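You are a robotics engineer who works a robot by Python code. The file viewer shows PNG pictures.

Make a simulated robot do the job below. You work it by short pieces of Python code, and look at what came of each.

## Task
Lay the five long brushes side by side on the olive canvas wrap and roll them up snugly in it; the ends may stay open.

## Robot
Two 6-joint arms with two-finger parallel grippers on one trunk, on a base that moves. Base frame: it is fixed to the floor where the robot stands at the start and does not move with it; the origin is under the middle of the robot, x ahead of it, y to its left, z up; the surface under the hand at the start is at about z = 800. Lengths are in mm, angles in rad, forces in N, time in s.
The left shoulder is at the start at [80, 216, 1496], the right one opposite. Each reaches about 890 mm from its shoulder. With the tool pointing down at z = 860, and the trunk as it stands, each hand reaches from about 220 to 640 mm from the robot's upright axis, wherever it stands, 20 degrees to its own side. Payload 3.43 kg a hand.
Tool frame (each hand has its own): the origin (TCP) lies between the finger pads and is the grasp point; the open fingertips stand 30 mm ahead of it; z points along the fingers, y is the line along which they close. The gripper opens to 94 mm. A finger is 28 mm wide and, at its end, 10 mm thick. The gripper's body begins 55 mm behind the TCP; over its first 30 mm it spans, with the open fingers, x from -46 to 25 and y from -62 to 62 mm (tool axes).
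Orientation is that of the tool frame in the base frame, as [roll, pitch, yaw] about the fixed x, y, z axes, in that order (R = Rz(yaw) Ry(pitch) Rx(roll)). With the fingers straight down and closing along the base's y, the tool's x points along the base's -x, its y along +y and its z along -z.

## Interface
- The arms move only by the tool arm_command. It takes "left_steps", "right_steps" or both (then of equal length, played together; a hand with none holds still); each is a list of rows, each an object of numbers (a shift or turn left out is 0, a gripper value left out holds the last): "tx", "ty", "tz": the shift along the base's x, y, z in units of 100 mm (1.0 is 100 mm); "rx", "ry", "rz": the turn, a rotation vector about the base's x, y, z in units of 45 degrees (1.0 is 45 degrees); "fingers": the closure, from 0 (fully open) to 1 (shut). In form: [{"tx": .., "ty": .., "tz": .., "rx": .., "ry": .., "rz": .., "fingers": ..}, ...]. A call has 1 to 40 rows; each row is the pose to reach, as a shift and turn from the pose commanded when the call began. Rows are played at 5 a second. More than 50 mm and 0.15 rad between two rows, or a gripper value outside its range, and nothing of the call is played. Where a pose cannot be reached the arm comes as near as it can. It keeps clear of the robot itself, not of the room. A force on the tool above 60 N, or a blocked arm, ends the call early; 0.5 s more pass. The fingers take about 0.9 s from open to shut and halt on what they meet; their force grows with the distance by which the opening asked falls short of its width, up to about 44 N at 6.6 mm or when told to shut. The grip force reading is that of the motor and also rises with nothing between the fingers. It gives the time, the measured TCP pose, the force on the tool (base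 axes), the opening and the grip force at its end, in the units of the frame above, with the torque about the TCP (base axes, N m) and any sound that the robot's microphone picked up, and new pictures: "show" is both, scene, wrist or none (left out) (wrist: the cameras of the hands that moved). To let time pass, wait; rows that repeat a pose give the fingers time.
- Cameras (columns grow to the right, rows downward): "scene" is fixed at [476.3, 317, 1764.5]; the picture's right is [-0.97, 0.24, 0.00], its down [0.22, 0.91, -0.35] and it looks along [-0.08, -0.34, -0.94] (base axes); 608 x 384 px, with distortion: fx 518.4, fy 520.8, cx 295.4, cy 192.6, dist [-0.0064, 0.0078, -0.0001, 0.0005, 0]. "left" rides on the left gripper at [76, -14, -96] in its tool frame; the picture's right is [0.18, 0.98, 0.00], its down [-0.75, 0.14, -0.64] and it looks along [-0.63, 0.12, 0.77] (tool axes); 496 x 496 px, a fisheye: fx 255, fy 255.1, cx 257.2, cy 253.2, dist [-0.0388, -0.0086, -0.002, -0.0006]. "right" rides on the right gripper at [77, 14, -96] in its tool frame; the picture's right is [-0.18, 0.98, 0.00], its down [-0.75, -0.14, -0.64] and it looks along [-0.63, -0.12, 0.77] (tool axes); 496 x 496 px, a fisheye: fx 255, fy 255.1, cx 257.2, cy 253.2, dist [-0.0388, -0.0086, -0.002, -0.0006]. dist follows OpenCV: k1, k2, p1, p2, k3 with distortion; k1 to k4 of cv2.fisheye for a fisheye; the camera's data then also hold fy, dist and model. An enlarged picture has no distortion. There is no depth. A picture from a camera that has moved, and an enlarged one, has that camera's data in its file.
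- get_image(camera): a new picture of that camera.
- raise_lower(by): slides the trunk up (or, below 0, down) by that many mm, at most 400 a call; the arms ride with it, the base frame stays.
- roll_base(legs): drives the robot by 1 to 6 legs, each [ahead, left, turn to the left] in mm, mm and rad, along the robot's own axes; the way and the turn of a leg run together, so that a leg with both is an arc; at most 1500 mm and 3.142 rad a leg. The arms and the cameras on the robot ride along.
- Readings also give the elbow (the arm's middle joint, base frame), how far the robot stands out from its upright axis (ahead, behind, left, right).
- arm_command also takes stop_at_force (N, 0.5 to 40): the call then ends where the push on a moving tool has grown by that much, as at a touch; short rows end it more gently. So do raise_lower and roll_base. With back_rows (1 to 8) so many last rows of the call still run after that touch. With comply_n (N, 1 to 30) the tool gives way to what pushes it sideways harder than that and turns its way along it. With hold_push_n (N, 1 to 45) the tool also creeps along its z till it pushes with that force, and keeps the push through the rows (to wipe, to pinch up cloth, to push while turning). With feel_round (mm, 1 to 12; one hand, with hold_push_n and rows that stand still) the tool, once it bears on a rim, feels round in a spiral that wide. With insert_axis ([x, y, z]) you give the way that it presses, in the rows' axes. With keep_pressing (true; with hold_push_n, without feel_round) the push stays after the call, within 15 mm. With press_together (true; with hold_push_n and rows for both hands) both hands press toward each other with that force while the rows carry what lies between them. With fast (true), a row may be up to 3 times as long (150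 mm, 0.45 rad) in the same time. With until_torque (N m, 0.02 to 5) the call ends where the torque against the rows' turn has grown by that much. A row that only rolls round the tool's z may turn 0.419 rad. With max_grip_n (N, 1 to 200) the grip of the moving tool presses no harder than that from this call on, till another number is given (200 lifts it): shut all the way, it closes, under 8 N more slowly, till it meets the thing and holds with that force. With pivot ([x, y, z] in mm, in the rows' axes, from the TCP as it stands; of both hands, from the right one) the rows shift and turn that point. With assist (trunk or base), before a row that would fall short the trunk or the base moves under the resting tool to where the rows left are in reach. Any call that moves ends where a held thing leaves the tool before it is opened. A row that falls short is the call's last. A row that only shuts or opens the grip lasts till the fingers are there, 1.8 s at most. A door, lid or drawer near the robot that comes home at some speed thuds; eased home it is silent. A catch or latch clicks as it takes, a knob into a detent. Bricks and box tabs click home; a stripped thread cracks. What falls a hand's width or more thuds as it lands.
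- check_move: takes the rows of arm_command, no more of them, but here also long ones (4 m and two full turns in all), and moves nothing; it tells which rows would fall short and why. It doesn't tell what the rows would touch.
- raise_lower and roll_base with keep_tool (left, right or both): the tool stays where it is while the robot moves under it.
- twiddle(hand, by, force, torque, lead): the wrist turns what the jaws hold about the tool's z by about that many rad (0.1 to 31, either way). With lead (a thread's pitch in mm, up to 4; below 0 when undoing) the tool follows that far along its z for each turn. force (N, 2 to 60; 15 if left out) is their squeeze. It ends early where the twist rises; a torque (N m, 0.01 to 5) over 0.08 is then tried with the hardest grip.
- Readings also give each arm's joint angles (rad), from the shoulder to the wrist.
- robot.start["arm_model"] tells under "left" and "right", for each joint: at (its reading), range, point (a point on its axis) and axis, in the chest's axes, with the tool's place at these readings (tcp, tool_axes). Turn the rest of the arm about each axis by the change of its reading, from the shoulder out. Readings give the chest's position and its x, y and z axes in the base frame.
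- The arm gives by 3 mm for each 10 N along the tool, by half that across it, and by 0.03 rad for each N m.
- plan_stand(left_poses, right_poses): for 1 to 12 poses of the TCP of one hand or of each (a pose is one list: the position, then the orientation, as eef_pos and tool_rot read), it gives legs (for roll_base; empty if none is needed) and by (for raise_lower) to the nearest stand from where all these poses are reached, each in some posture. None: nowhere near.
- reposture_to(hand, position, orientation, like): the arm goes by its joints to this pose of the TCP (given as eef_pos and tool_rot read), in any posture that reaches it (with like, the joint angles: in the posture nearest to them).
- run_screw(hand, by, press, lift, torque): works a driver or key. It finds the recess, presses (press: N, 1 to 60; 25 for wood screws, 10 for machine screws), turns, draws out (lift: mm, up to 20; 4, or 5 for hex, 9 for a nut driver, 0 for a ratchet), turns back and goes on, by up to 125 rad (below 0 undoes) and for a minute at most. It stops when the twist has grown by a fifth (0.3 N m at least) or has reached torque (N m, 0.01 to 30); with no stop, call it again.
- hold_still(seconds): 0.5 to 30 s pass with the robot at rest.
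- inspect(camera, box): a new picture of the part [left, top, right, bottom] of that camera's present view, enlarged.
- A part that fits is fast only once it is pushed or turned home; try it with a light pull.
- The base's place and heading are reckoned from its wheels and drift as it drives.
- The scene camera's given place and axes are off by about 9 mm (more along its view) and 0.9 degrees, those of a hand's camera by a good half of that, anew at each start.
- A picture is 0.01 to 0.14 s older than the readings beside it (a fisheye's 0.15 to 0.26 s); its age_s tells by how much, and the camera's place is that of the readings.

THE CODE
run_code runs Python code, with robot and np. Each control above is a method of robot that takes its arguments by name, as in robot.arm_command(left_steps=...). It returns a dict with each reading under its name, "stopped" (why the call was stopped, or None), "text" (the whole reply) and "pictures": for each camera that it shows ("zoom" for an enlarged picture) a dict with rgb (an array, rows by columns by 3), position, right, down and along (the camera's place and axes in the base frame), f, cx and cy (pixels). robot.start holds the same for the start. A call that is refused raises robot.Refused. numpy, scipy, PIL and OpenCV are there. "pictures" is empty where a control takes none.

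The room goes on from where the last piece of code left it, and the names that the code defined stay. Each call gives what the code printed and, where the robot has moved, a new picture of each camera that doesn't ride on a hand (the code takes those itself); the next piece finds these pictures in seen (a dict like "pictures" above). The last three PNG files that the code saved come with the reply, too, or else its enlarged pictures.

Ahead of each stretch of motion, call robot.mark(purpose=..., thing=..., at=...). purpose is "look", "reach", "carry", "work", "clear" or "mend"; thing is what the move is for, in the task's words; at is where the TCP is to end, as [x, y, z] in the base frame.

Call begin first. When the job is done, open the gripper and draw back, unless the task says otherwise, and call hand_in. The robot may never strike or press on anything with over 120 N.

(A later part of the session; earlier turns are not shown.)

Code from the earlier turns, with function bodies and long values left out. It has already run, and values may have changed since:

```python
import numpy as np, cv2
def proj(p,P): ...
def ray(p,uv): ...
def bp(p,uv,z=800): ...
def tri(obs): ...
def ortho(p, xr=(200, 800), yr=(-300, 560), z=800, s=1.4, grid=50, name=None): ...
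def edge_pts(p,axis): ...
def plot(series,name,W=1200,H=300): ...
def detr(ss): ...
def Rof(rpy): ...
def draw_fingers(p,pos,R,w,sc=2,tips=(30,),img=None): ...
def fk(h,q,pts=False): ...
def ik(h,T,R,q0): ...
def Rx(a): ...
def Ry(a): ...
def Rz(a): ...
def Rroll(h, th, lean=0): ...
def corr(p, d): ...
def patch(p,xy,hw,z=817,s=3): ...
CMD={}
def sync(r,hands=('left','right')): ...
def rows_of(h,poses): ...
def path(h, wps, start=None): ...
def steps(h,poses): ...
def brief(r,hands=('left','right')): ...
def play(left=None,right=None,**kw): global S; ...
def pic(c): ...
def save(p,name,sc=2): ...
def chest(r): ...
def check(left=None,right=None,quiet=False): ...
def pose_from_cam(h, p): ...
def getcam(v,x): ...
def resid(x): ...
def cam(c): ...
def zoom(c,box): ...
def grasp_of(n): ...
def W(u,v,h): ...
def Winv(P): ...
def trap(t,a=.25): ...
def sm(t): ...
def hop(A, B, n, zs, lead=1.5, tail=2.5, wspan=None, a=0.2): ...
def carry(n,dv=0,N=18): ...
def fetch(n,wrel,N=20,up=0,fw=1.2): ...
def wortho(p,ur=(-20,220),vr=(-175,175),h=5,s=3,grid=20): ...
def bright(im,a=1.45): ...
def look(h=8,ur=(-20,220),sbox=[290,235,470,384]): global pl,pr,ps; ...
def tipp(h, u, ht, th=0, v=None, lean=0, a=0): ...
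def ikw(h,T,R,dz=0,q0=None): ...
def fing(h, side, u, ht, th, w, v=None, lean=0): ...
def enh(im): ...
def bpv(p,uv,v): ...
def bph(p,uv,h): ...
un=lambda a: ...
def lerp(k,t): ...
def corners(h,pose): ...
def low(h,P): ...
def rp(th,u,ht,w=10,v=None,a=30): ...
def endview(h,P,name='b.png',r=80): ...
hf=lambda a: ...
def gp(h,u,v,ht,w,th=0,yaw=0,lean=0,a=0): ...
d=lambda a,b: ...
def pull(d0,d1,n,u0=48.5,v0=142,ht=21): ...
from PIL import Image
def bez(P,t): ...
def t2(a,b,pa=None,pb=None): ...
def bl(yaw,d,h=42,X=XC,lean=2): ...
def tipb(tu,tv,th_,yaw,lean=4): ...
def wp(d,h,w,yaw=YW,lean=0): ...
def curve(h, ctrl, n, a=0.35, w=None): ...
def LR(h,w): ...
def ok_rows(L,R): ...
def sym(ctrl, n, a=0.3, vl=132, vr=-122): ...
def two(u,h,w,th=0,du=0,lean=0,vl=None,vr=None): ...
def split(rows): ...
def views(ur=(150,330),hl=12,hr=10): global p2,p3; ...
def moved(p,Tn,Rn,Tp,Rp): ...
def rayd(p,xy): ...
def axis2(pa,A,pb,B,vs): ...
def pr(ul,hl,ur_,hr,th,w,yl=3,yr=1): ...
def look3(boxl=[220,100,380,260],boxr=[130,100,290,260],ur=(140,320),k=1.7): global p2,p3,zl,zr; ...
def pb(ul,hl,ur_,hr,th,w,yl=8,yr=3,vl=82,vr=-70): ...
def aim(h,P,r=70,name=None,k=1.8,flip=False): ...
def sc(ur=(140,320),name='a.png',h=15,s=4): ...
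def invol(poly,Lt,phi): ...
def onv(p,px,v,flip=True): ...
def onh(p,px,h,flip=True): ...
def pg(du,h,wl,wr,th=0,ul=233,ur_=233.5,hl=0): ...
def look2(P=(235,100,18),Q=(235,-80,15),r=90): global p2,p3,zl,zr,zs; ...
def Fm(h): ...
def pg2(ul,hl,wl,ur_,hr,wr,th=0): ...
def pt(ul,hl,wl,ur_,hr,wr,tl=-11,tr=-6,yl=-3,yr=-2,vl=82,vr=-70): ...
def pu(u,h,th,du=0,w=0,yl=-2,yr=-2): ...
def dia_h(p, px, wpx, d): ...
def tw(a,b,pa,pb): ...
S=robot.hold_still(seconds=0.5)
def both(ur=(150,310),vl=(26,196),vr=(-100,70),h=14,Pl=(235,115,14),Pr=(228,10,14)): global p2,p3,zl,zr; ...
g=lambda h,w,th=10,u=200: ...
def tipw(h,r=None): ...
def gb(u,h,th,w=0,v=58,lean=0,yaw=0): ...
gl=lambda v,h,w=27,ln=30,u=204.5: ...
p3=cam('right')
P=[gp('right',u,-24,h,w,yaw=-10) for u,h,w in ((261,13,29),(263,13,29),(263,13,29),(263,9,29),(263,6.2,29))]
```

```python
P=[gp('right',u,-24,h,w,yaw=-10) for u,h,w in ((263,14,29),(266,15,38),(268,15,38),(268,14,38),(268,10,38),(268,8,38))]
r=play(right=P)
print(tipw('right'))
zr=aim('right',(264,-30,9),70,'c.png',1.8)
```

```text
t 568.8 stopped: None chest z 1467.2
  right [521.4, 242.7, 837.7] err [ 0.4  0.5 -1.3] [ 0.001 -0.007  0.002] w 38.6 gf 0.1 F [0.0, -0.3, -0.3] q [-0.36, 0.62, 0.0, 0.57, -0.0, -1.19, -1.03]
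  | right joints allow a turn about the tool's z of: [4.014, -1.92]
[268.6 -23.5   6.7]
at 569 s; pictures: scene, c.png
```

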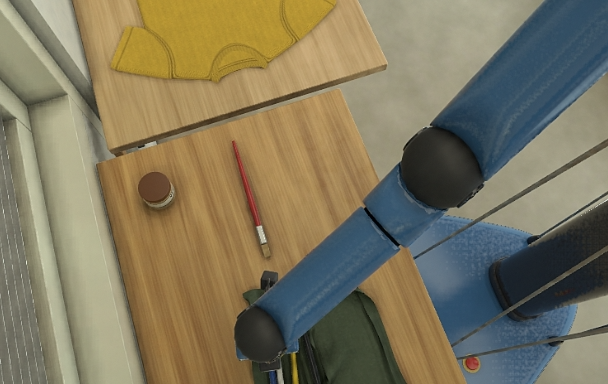

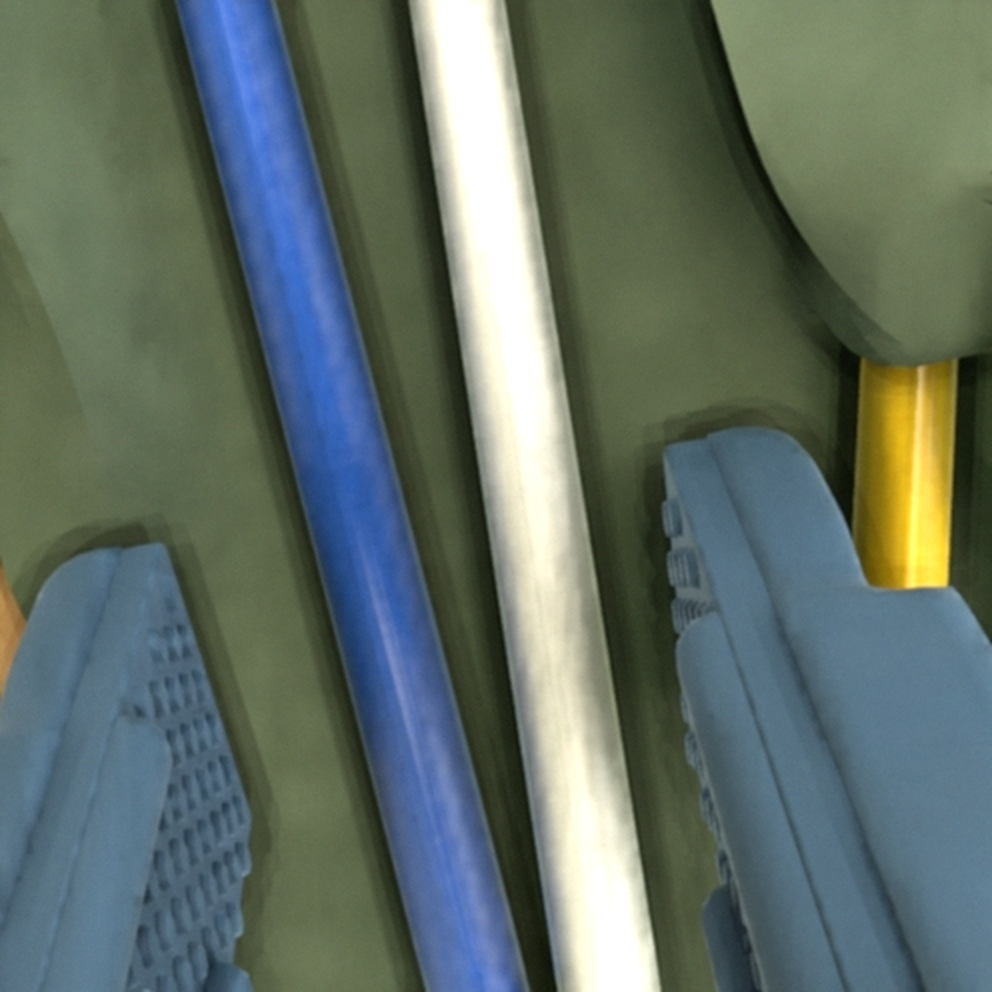

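```python
P=[gp('right',266,-24,6.5,w,yaw=-9) for w in (26,14,14,14)]
r=play(right=P)
if S['right_grip_width']>17:
    P=[gp('right',266,-24,h,14,yaw=-9) for h in (10,16,25,36)]
    r=play(right=P)
print(tipw('right'))
both(ur=(170,320),vl=(26,196),vr=(-130,100),h=20,Pl=(275,115,35),Pr=(260,-50,30))
```

```text
t 574.5 stopped: None chest z 1467.2
  right [520.0, 242.2, 835.1] err [ 0.9  0.2 -2.4] [-0.002 -0.004  0.003] w 21.2 gf 29.0 F [0.0, -0.3, 0.0] q [-0.36, 0.62, 0.0, 0.57, -0.0, -1.18, -1.05]
  | right joints allow a turn about the tool's z of: [4.014, -1.92]
t 575.8 stopped: None chest z 1467.2
  right [520.6, 241.8, 865.3] err [ 1.5 -0.2 -1.7] [-0.002 -0.004  0.003] w 21.2 gf 29.1 F [0.4, 0.0, 0.1] q [-0.36, 0.55, 0.0, 0.8, -0.0, -1.35, -1.05]
  | right joints allow a turn about the tool's z of: [4.014, -1.92]
[267.7 -24.4  34.3]
at 578 s; pictures: scene, a.png, b.png, c.png
```

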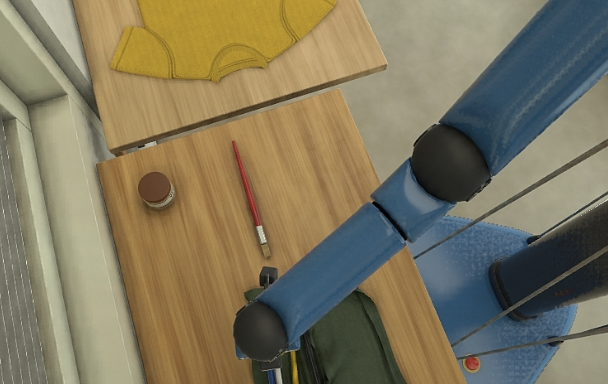

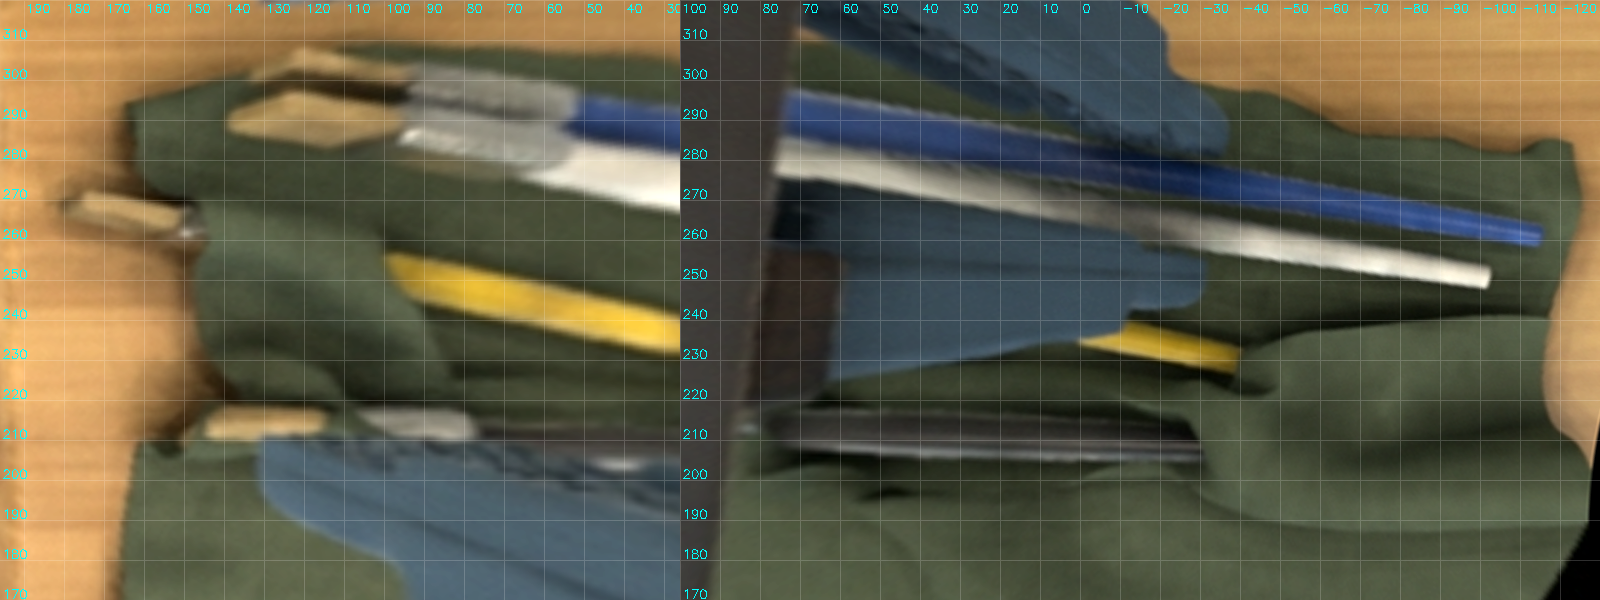

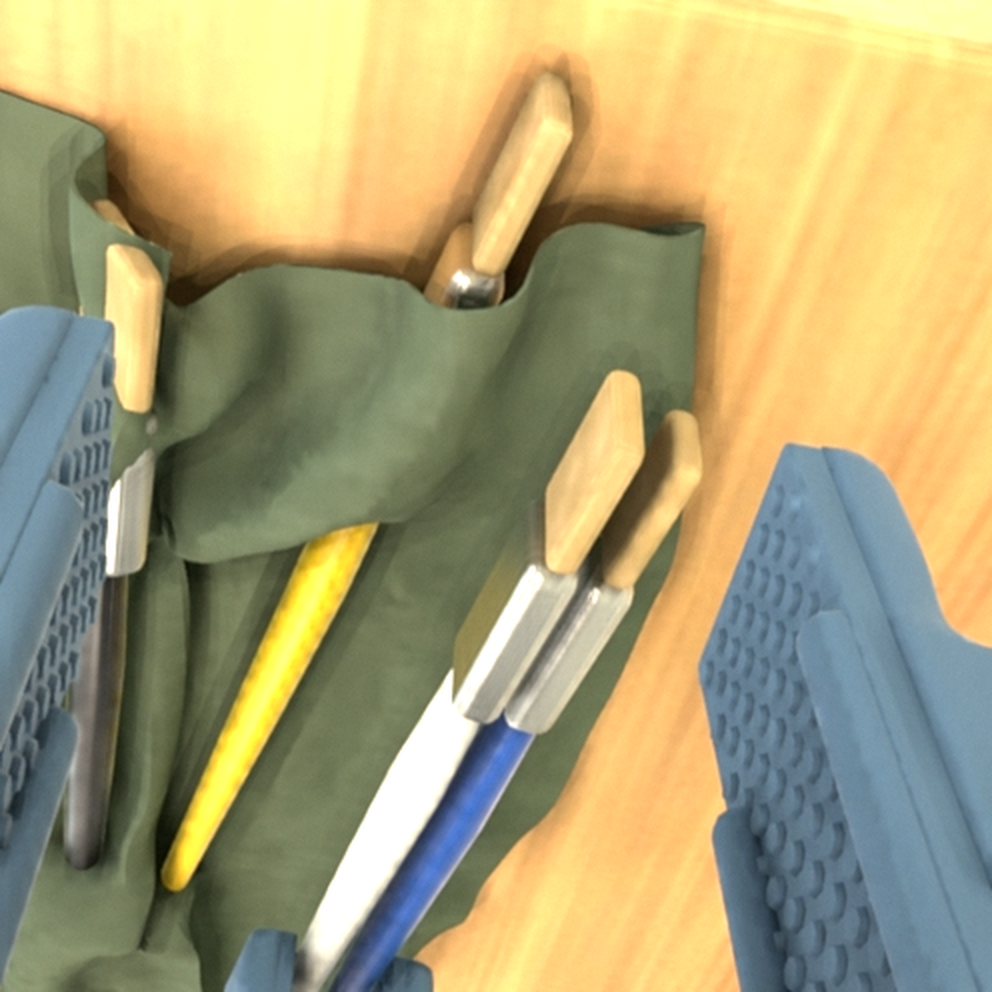

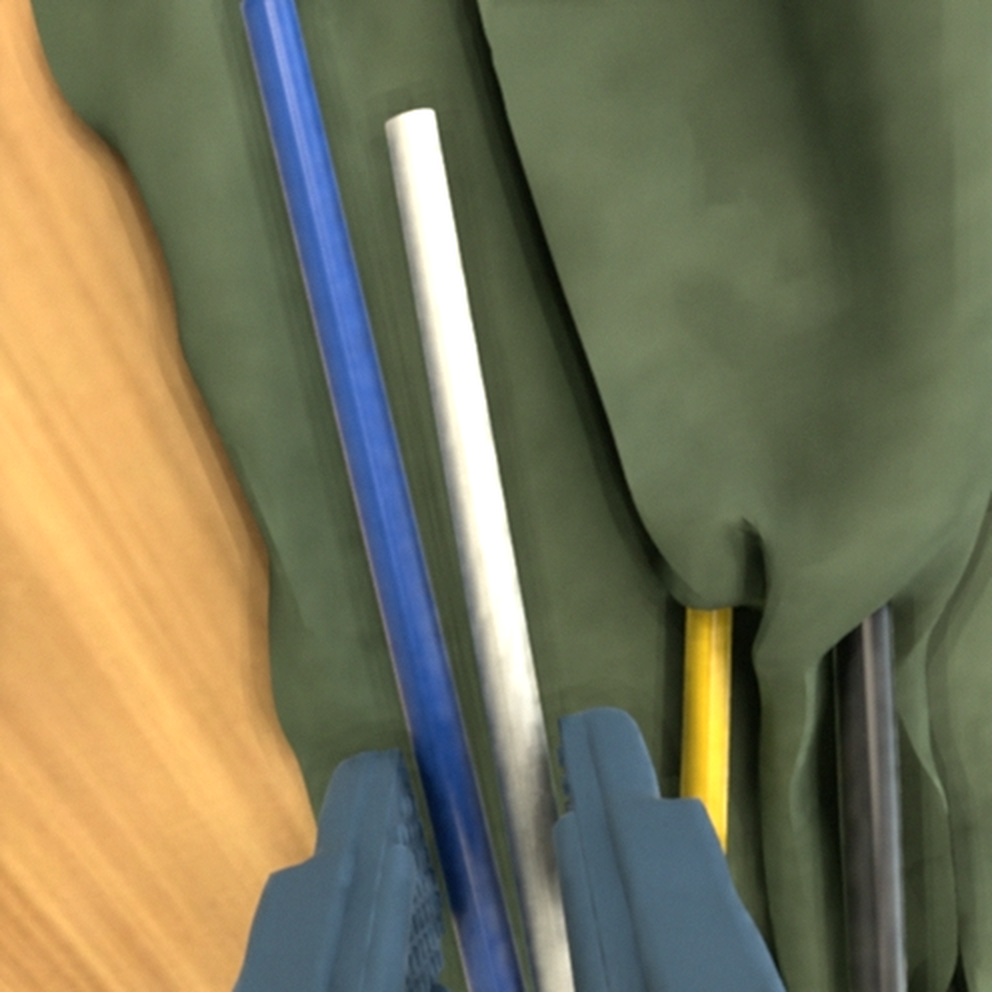

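```python
robot.mark(purpose='mend',thing='blue and white long brushes',at=gp('right',180,-350,4,14)[0].round(0).tolist())
P=curve('right',[(266,-24,36,-9,0,0,14),(262,-90,70,-8,0,0,14),(200,-300,70,-2,0,0,14),(180,-350,55,0,0,0,14),(180,-350,12,0,0,0,14)],16)
P+=[gp('right',180,-350,h,14) for h in (8,6)]
if check(right=P): r=play(right=P)
print(tipw('right'))
zr=aim('right',(180,-360,8),100,'c.png',1.5)
zs=zoom('scene',[200,120,380,300]); Image.fromarray(wortho(zs,ur=(120,280),vr=(-450,-140),h=8,s=3,grid=20)).save('a.png')
```

```text
check 18 [(40.5, 0.019)] every row is in reach
t 582.1 stopped: None chest z 1467.2
  right [457.6, -90.6, 835.1] err [-0.1 -1.1 -1.9] [ 0.003 -0.003 -0.004] w 21.2 gf 29.2 F [-0.3, -0.9, -0.6] q [0.34, 0.22, 0.0, 1.21, 0.0, -1.43, -1.9]
  | right joints allow a turn about the tool's z of: [4.887, -1.047]
[ 179.9 -351.     4.1]
at 583 s; pictures: scene, c.png, a.png
```

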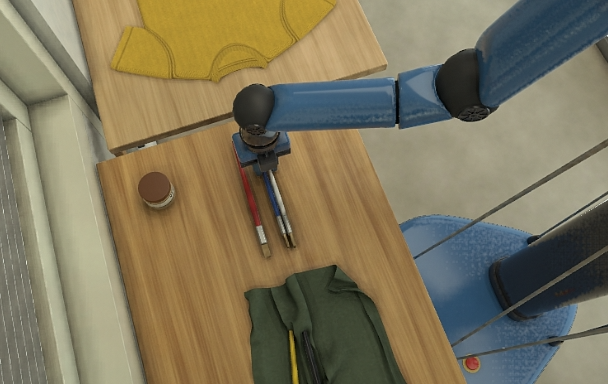

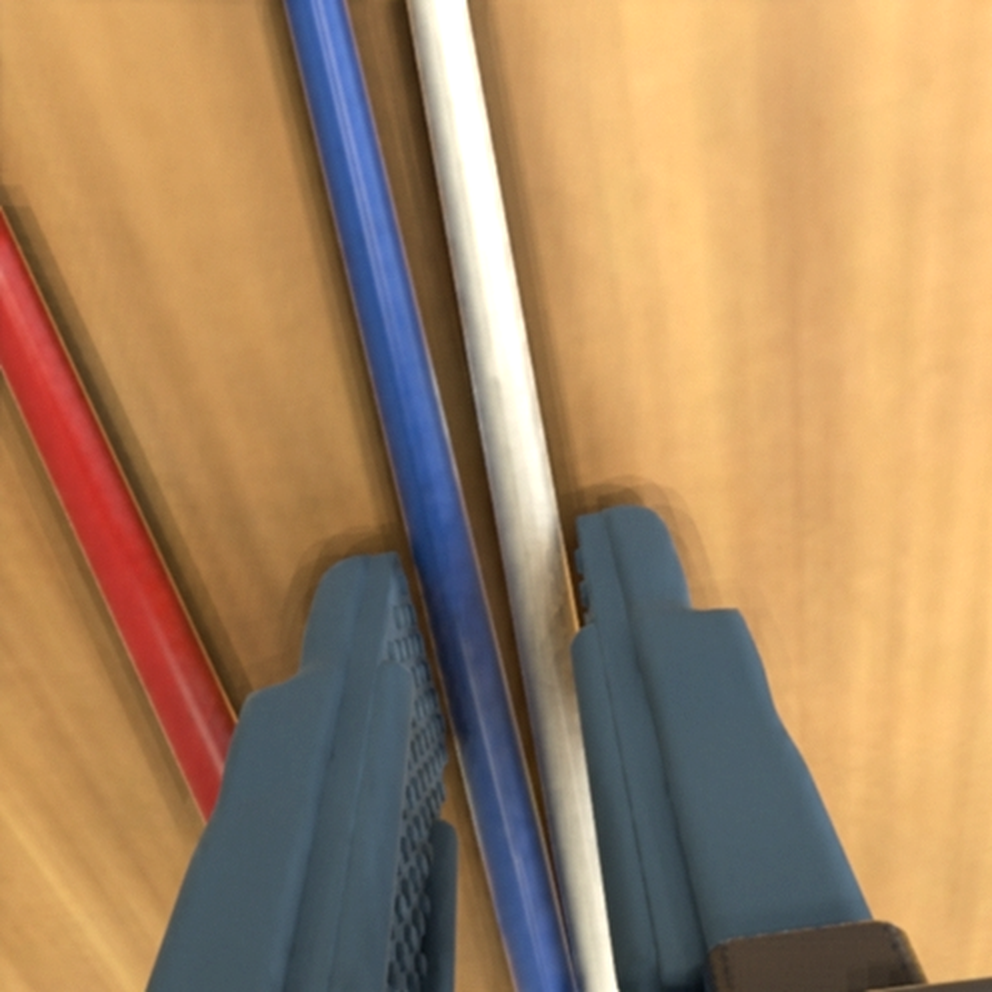

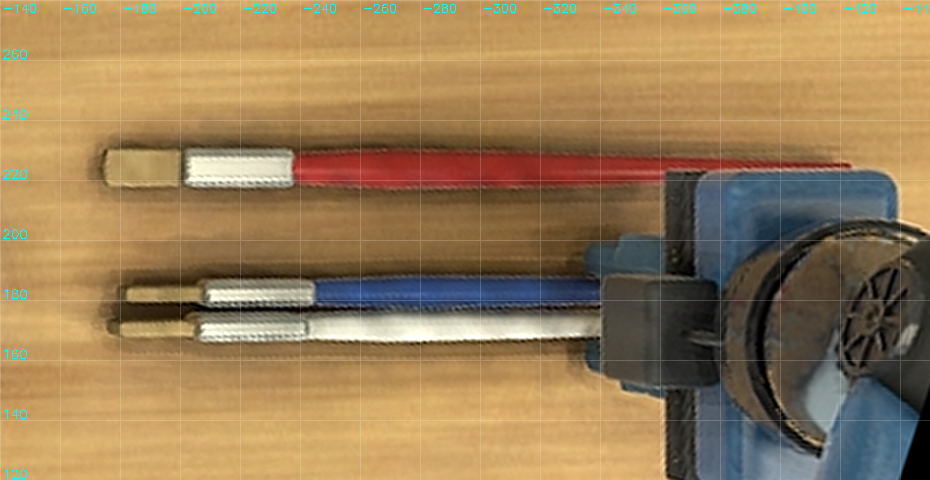

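```python
r=play(right=[gp('right',180,-350,4.5,14),gp('right',180,-350,4.5,32),gp('right',180,-350,4.5,32)])
robot.mark(purpose='mend',thing='black long brush',at=gp('left',212,150,55,40,lean=10)[0].round(0).tolist())
PR=curve('right',[(180,-350,4.5,0,0,0,32),(180,-350,70,0,0,0,32),(200,-220,80,0,5,0,32),(215,-95,62,0,10,0,40)],12)
PL=curve('left',[(258,172,99,0,8,0,60),(230,168,85,0,10,0,55),(214,160,60,0,12,0,50)],12)
if check(left=PL,right=PR): r=play(left=PL,right=PR)
print(tipw('left'),tipw('right'))
both(ur=(170,320),vl=(26,196),vr=(-140,70),h=12,Pl=(222,120,14),Pr=(215,-70,12))
zl=aim('left',(215,122,14),50,'b.png',1.7)
```

```text
t 585.9 stopped: None chest z 1467.1
  right [457.4, -89.7, 832.7] err [-0.3 -0.2 -2.8] [-0.003  0.     0.002] w 32.1 gf 0.1 F [0.1, 0.9, -0.7] q [0.34, 0.22, 0.0, 1.2, 0.0, -1.42, -1.91]
  | right joints allow a turn about the tool's z of: [4.887, -1.047]
check 12 [(6.6, 0.008), (35.2, 0.024)] every row is in reach
t 589.2 stopped: None chest z 1467.2
  left [453.8, 428.7, 890.0] err [ 0.9  0.9 -0.3] [0.001 0.004 0.001] w 51.2 gf 0.2 F [-0.5, -0.6, 0.3] q [-0.03, 0.23, 0.0, 1.36, 0.21, -1.58, -1.54]
  right [473.7, 161.7, 890.4] err [-0.2 -0.5 -2.1] [ 0.001 -0.004  0.001] w 42.9 gf 0.1 F [-0.1, -0.7, 0.3] q [-0.17, 0.24, 0.0, 1.35, 0.17, -1.55, -1.4]
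  | left joints allow a turn about the tool's z of: [1.396, -4.538]
  | right joints allow a turn about the tool's z of: [4.363, -1.571]
[214.8 160.9  59.6] [214.9 -95.5  59.9]
at 589 s; pictures: scene, a.png, c.png, b.png
```

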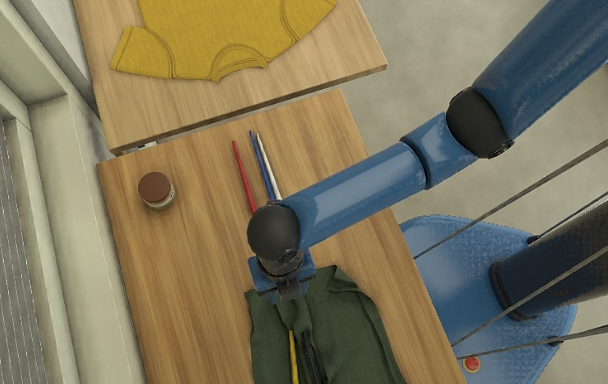

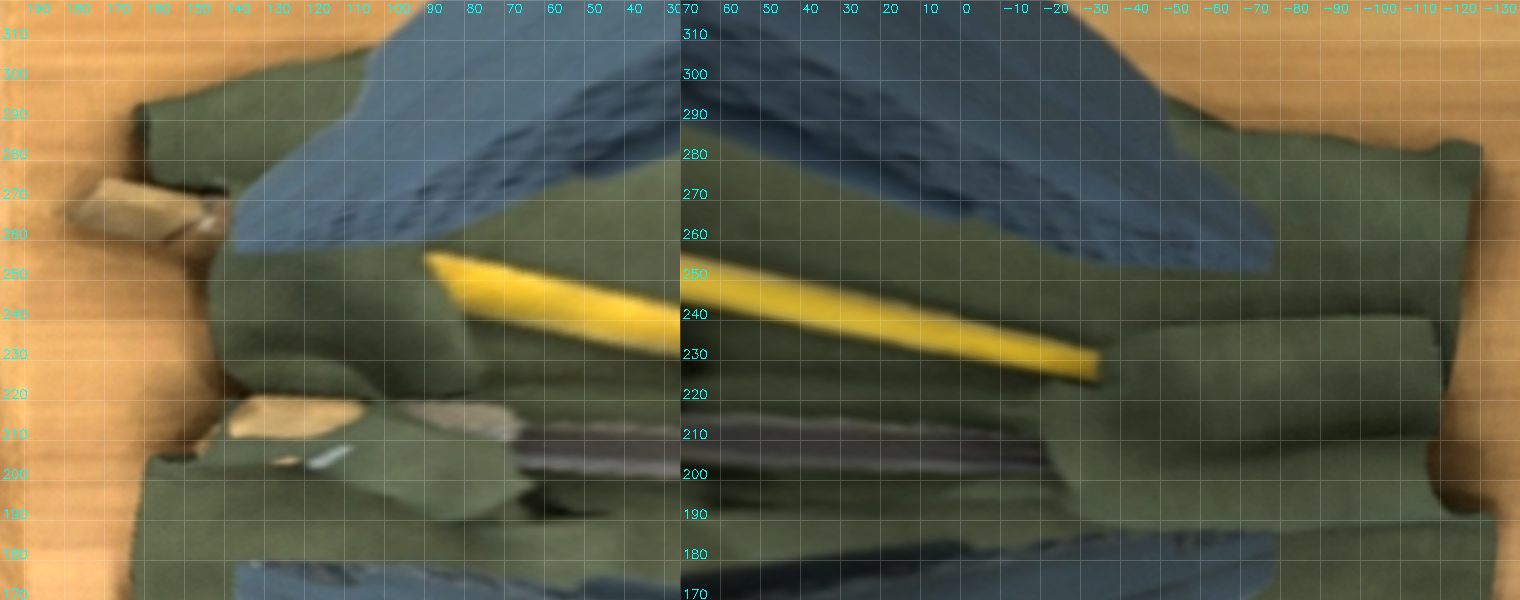

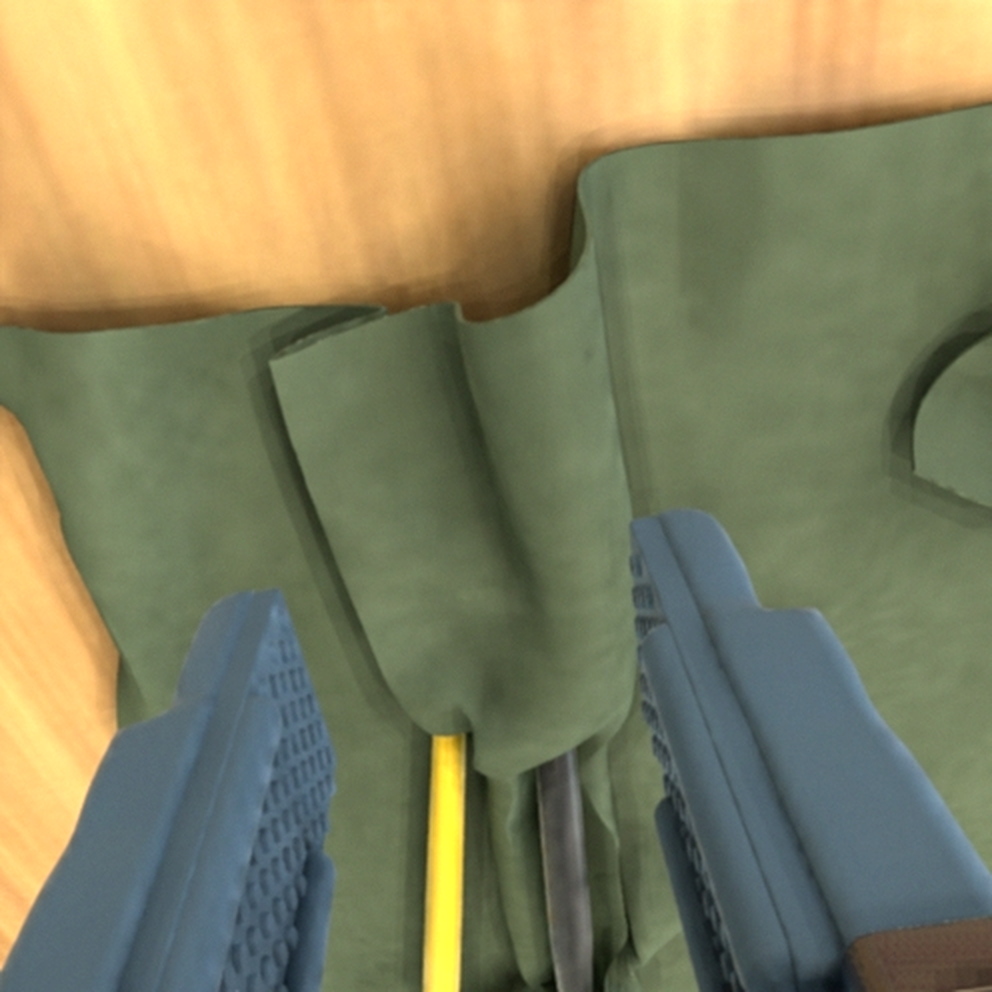

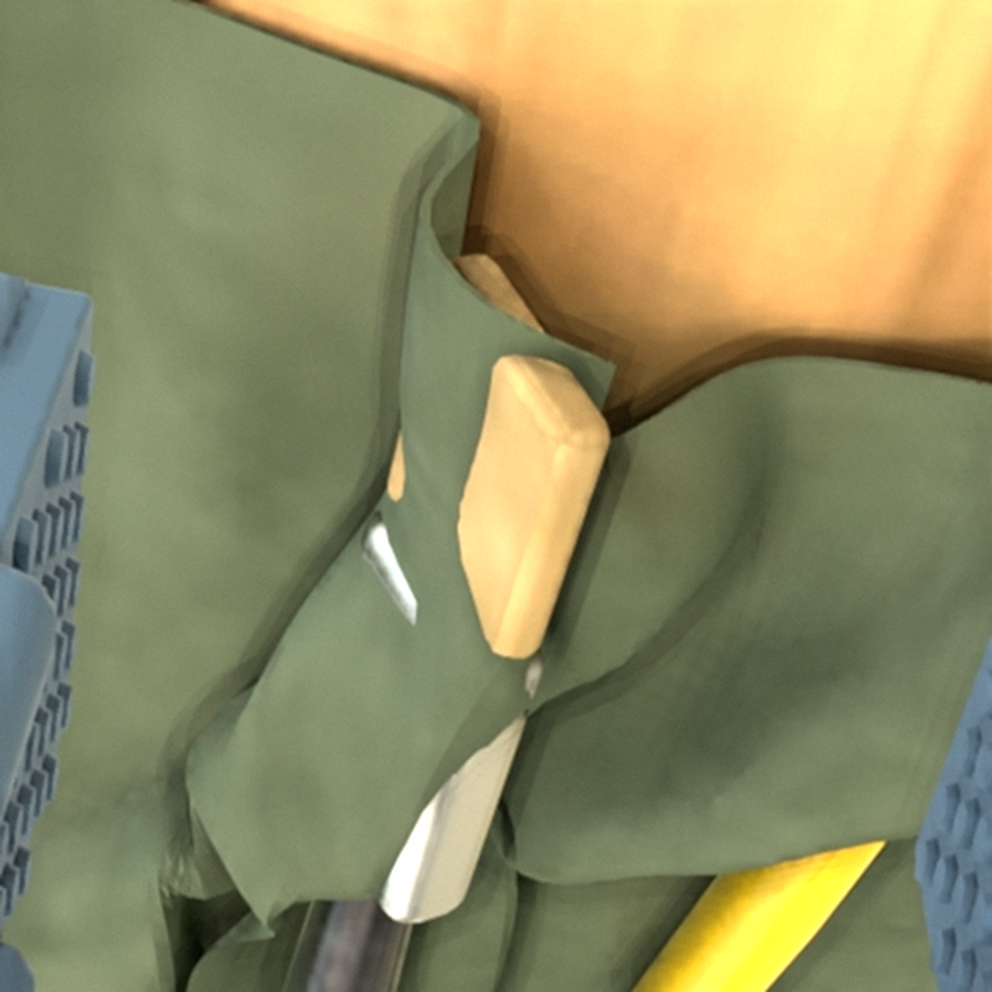

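```python
robot.mark(purpose='mend',thing='olive canvas wrap',at=gp('right',290,15,6,32,th=-12,yaw=-6)[0].round(0).tolist())
PR=curve('right',[(215,-95,62,0,10,0,40),(260,-30,62,-4,4,-8,36),(288,12,48,-6,0,-12,32),(290,15,26,-6,0,-12,32)],9)
PL=curve('left',[(214,160,60,0,12,0,50),(245,176,62,-6,12,0,45),(264,182,55,-11,12,0,40)],9)
if check(left=PL,right=PR): r=play(left=PL,right=PR)
print(tipw('left'),tipw('right'))
both(ur=(200,340),vl=(26,196),vr=(-100,70),h=5,Pl=(262,150,10),Pr=(290,0,5))
```

```text
check 9 [(8.5, 0.028), (24.9, 0.057)] every row is in reach
t 591.6 stopped: None chest z 1467.2
  left [503.1, 455.1, 885.1] err [ 0.8  1.6 -0.2] [0.007 0.006 0.003] w 40.2 gf 0.1 F [0.2, 0.7, 1.0] q [0.02, 0.42, 0.0, 1.06, 0.2, -1.52, -1.79]
  right [534.0, 281.5, 853.4] err [ 0.2 -1.4 -2.9] [ 0.002 -0.003  0.003] w 31.9 gf 0.2 F [-0.3, -0.3, 0.1] q [-0.46, 0.55, 0.0, 0.74, -0.12, -1.11, -0.96]
  | left joints allow a turn about the tool's z of: [1.222, -4.712]
  | right joints allow a turn about the tool's z of: [3.84, -1.92]
[264.7 183.8  54.7] [290.2  13.7  23.1]
at 592 s; pictures: scene, a.png, b.png, c.png
```

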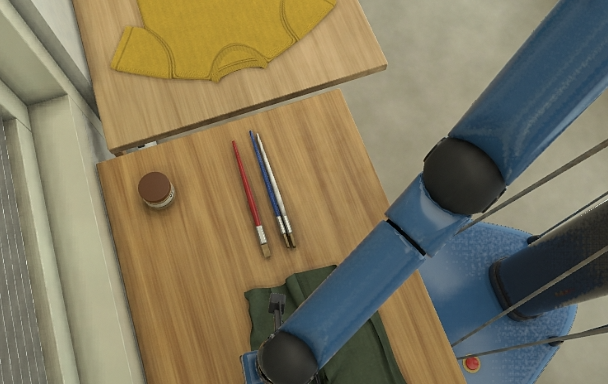

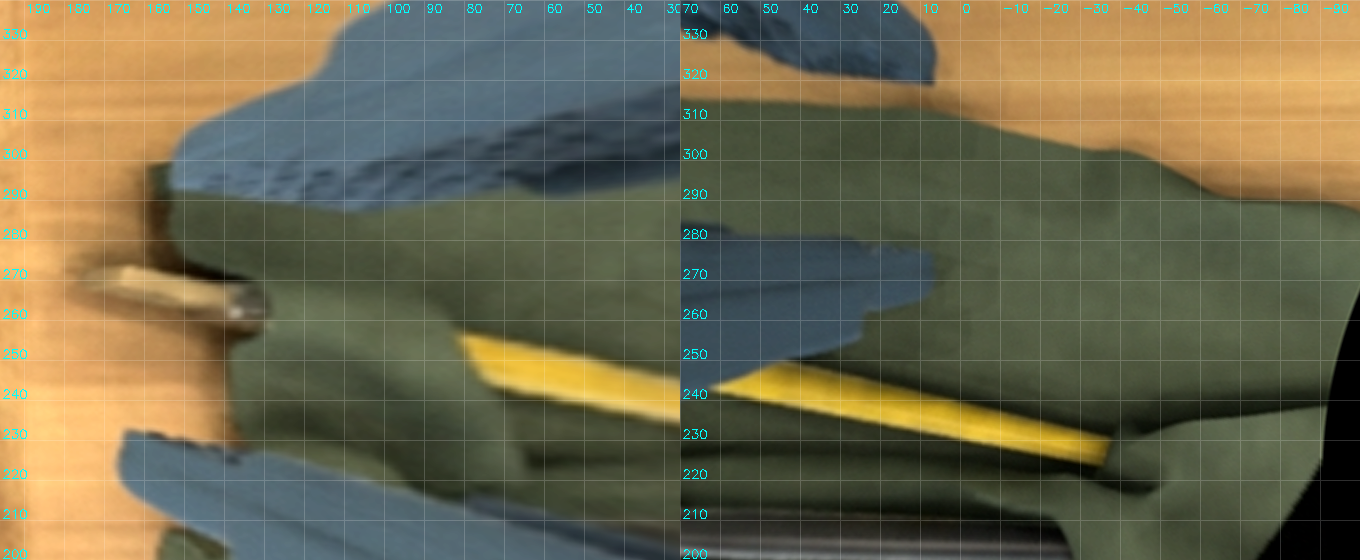

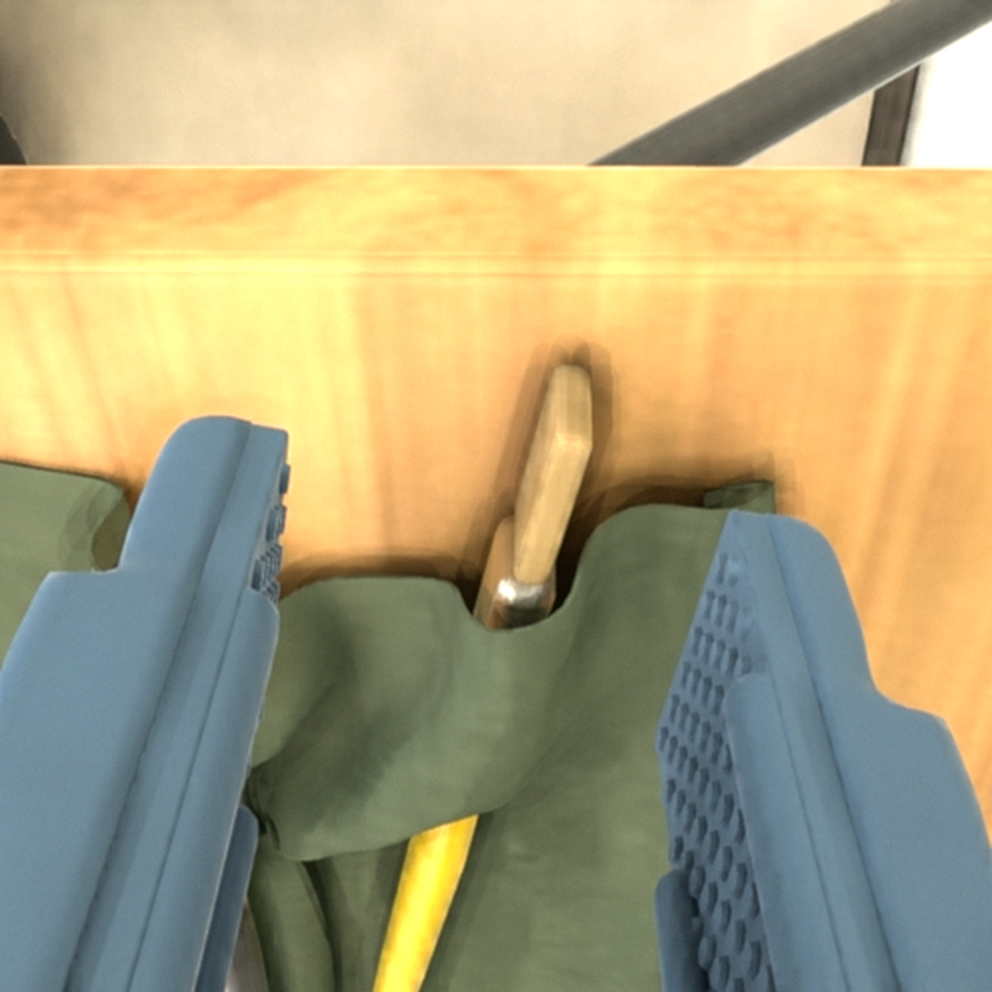

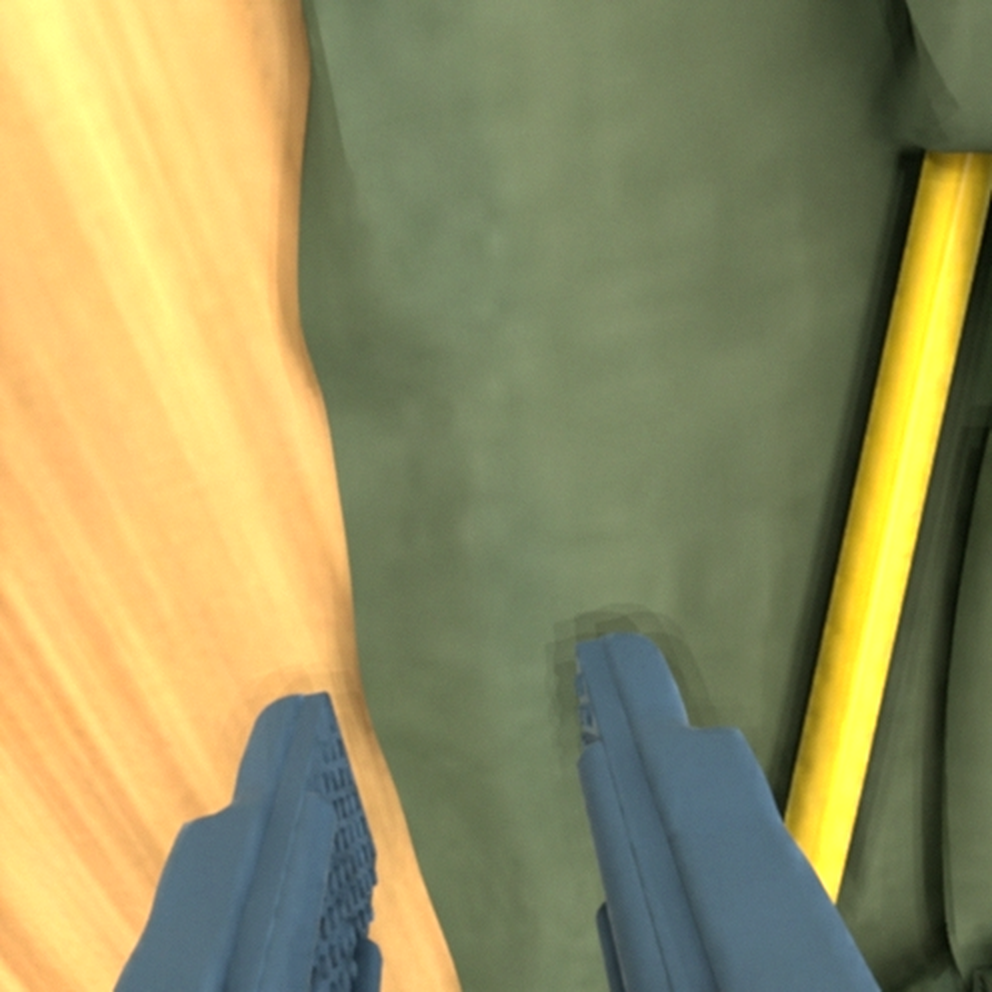

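```python
r=robot.raise_lower(by=-60,keep_tool='both'); S=r; sync(S); brief(S); print(tipw('left'),tipw('right'))
PR=curve('right',[(290,14,23,-6,0,-12,32),(290,15,22,-8,0,-3,28),(291,16,12,-8,0,0,28),(291,16,3.5,-8,0,0,28)],5)
check(right=PR)
```

```text
t 593.2 stopped: None chest z 1406.1
  left [503.0, 454.6, 885.1] err [0. 0. 0.] [0. 0. 0.] w 40.2 gf 0.0 F [0.1, 0.1, -0.2] q [0.02, 0.4, 0.0, 1.28, 0.21, -1.72, -1.76]
  right [535.4, 283.6, 855.3] err [0. 0. 0.] [0. 0. 0.] w 31.9 gf 0.1 F [0.1, 0.1, 0.6] q [-0.46, 0.48, 0.0, 1.06, -0.11, -1.36, -1.0]
[264.7 183.1  54.8] [291.7  15.7  25. ]
check 5 [(6.0, 0.076)] every row is in reach
at 593 s; pictures: scene
```

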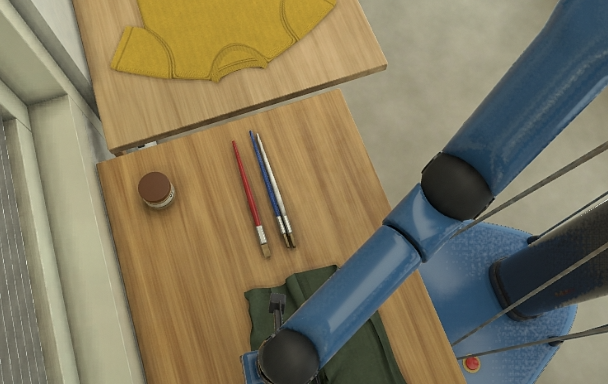

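```python
am=robot.start['arm_model']['left']
print({k:(v if k!='joints' else [j['range'] for j in v]) for k,v in am.items()} if isinstance(am,dict) else am)
r=play(right=PR); print(tipw('right'))
T,R,_=CMD['right']
r=play(right=[(T,R,w) for w in (28,28,28,0)],hold_push_n=5)
T,R,_=CMD['right']; CMD['right'][0]=T-np.array([0,0,1.5]); CMD['right'][2]=0
print(tipw('right'),tipw('left'))
zr=aim('right',(290,10,5),60,'c.png',1.8)
```

```text
{'at': [0.38275, 0.36896, 0.0, 1.54671, 0.0, -1.91567, -0.38275], 'range': [[-1.8675, 1.8675], [-1.15192, 2.16421], [0.0, 0.0], [0.03491, 2.56563], [-2.86234, 2.86234], [-2.00713, 2.00713], [-3.00197, 3.00197]], 'point': [[79.6, 215.5, 82.1], [79.7, 215.5, -19.8], [116.0, 230.2, -121.2], [233.0, 277.3, -344.4], [333.3, 317.7, -344.9], [521.8, 393.6, -271.8], [521.8, 393.6, -341.8]], 'axis': [[-0.0002, -0.0001, 1.0], [0.3735, -0.9276, 0.0], [0.0, 0.0, 0.0], [0.3735, -0.9276, 0.0], [-0.8729, -0.3515, -0.3383], [0.3735, -0.9276, 0.0], [-0.0002, -0.0001, 1.0]], 'slides': [False, False, False, False, False, False, False], 'tcp': [521.8, 393.6, -476.8], 'tool_axes': [[-1.0, 0.0, -0.0002], [0.0, 1.0, 0.0001], [0.0002, 0.0001, -1.0]]}
t 594.6 stopped: None chest z 1406.2
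  right [540.7, 281.6, 834.1] err [-0.3 -2.2 -0.4] [ 0.    -0.01  -0.001] w 27.9 gf 0.1 F [0.0, -0.2, 0.5] q [-0.42, 0.68, 0.0, 0.66, -0.0, -1.33, -1.02]
  | right joints allow a turn about the tool's z of: [4.014, -1.92]
[290.8  13.8   3.1]
t 596.8 stopped: None chest z 1406.9
  right [540.4, 282.6, 831.4] err [-0.6 -1.2 -3.1] [-0.001 -0.005  0.   ] w 2.0 gf 44.1 F [-0.1, -0.5, 7.3] q [-0.42, 0.7, 0.0, 0.61, -0.0, -1.3, -1.01]
  | right joints allow a turn about the tool's z of: [4.014, -1.92]
[290.5  14.8   0.4] [264.4 183.2  54.6]
at 597 s; pictures: scene, c.png
```

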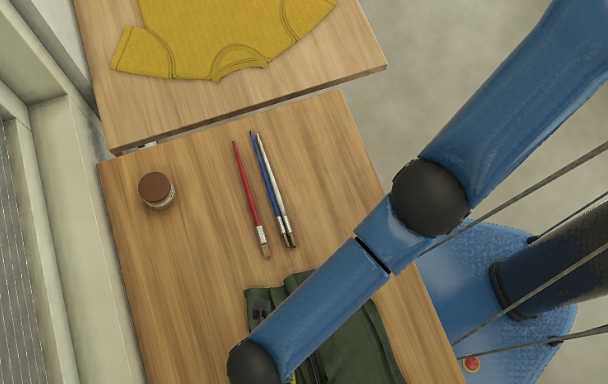

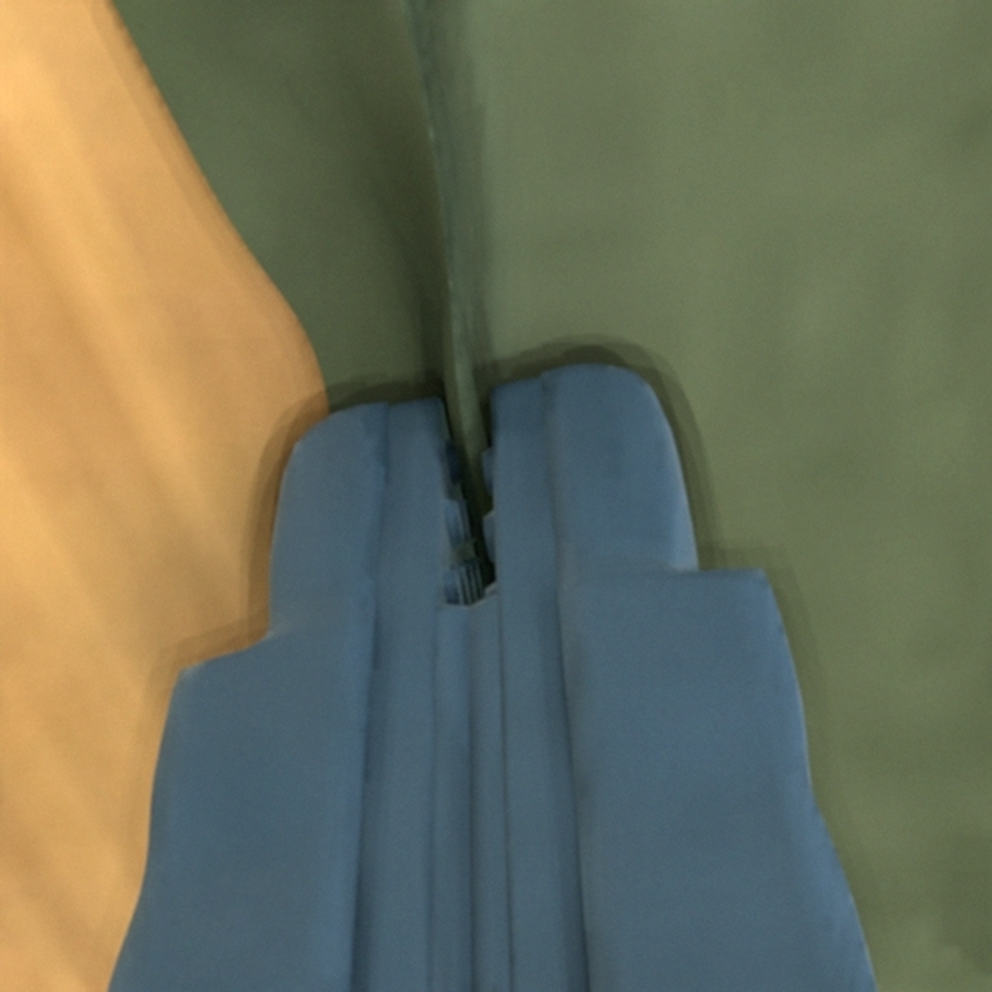

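```python
r=play(right=[gp('right',290,15,h,0,yaw=-8) for h in (6,14,22)])
p2=cam('left'); p3=cam('right')
Image.fromarray(np.hstack([wortho(p2,ur=(200,340),vr=(60,200),h=10,s=5,grid=10),wortho(p3,ur=(200,340),vr=(-100,70),h=8,s=5,grid=10)])).save('a.png')
zl=aim('left',(270,155,10),60,'b.png',1.5); zr=aim('right',(255,0,8),130,'c.png',1.8)
print(tipw('left'),tipw('right'))
```

```text
t 597.8 stopped: None chest z 1406.8
  right [539.3, 281.6, 851.4] err [-0.8 -1.1 -1.6] [ 0.003  0.    -0.001] w 2.0 gf 44.1 F [-0.3, 0.0, 0.3] q [-0.41, 0.65, 0.0, 0.76, 0.0, -1.42, -1.02]
  | right joints allow a turn about the tool's z of: [4.014, -1.92]
[264.7 183.2  54.6] [289.2  14.1  20.4]
at 598 s; pictures: scene, a.png, b.png, c.png
```

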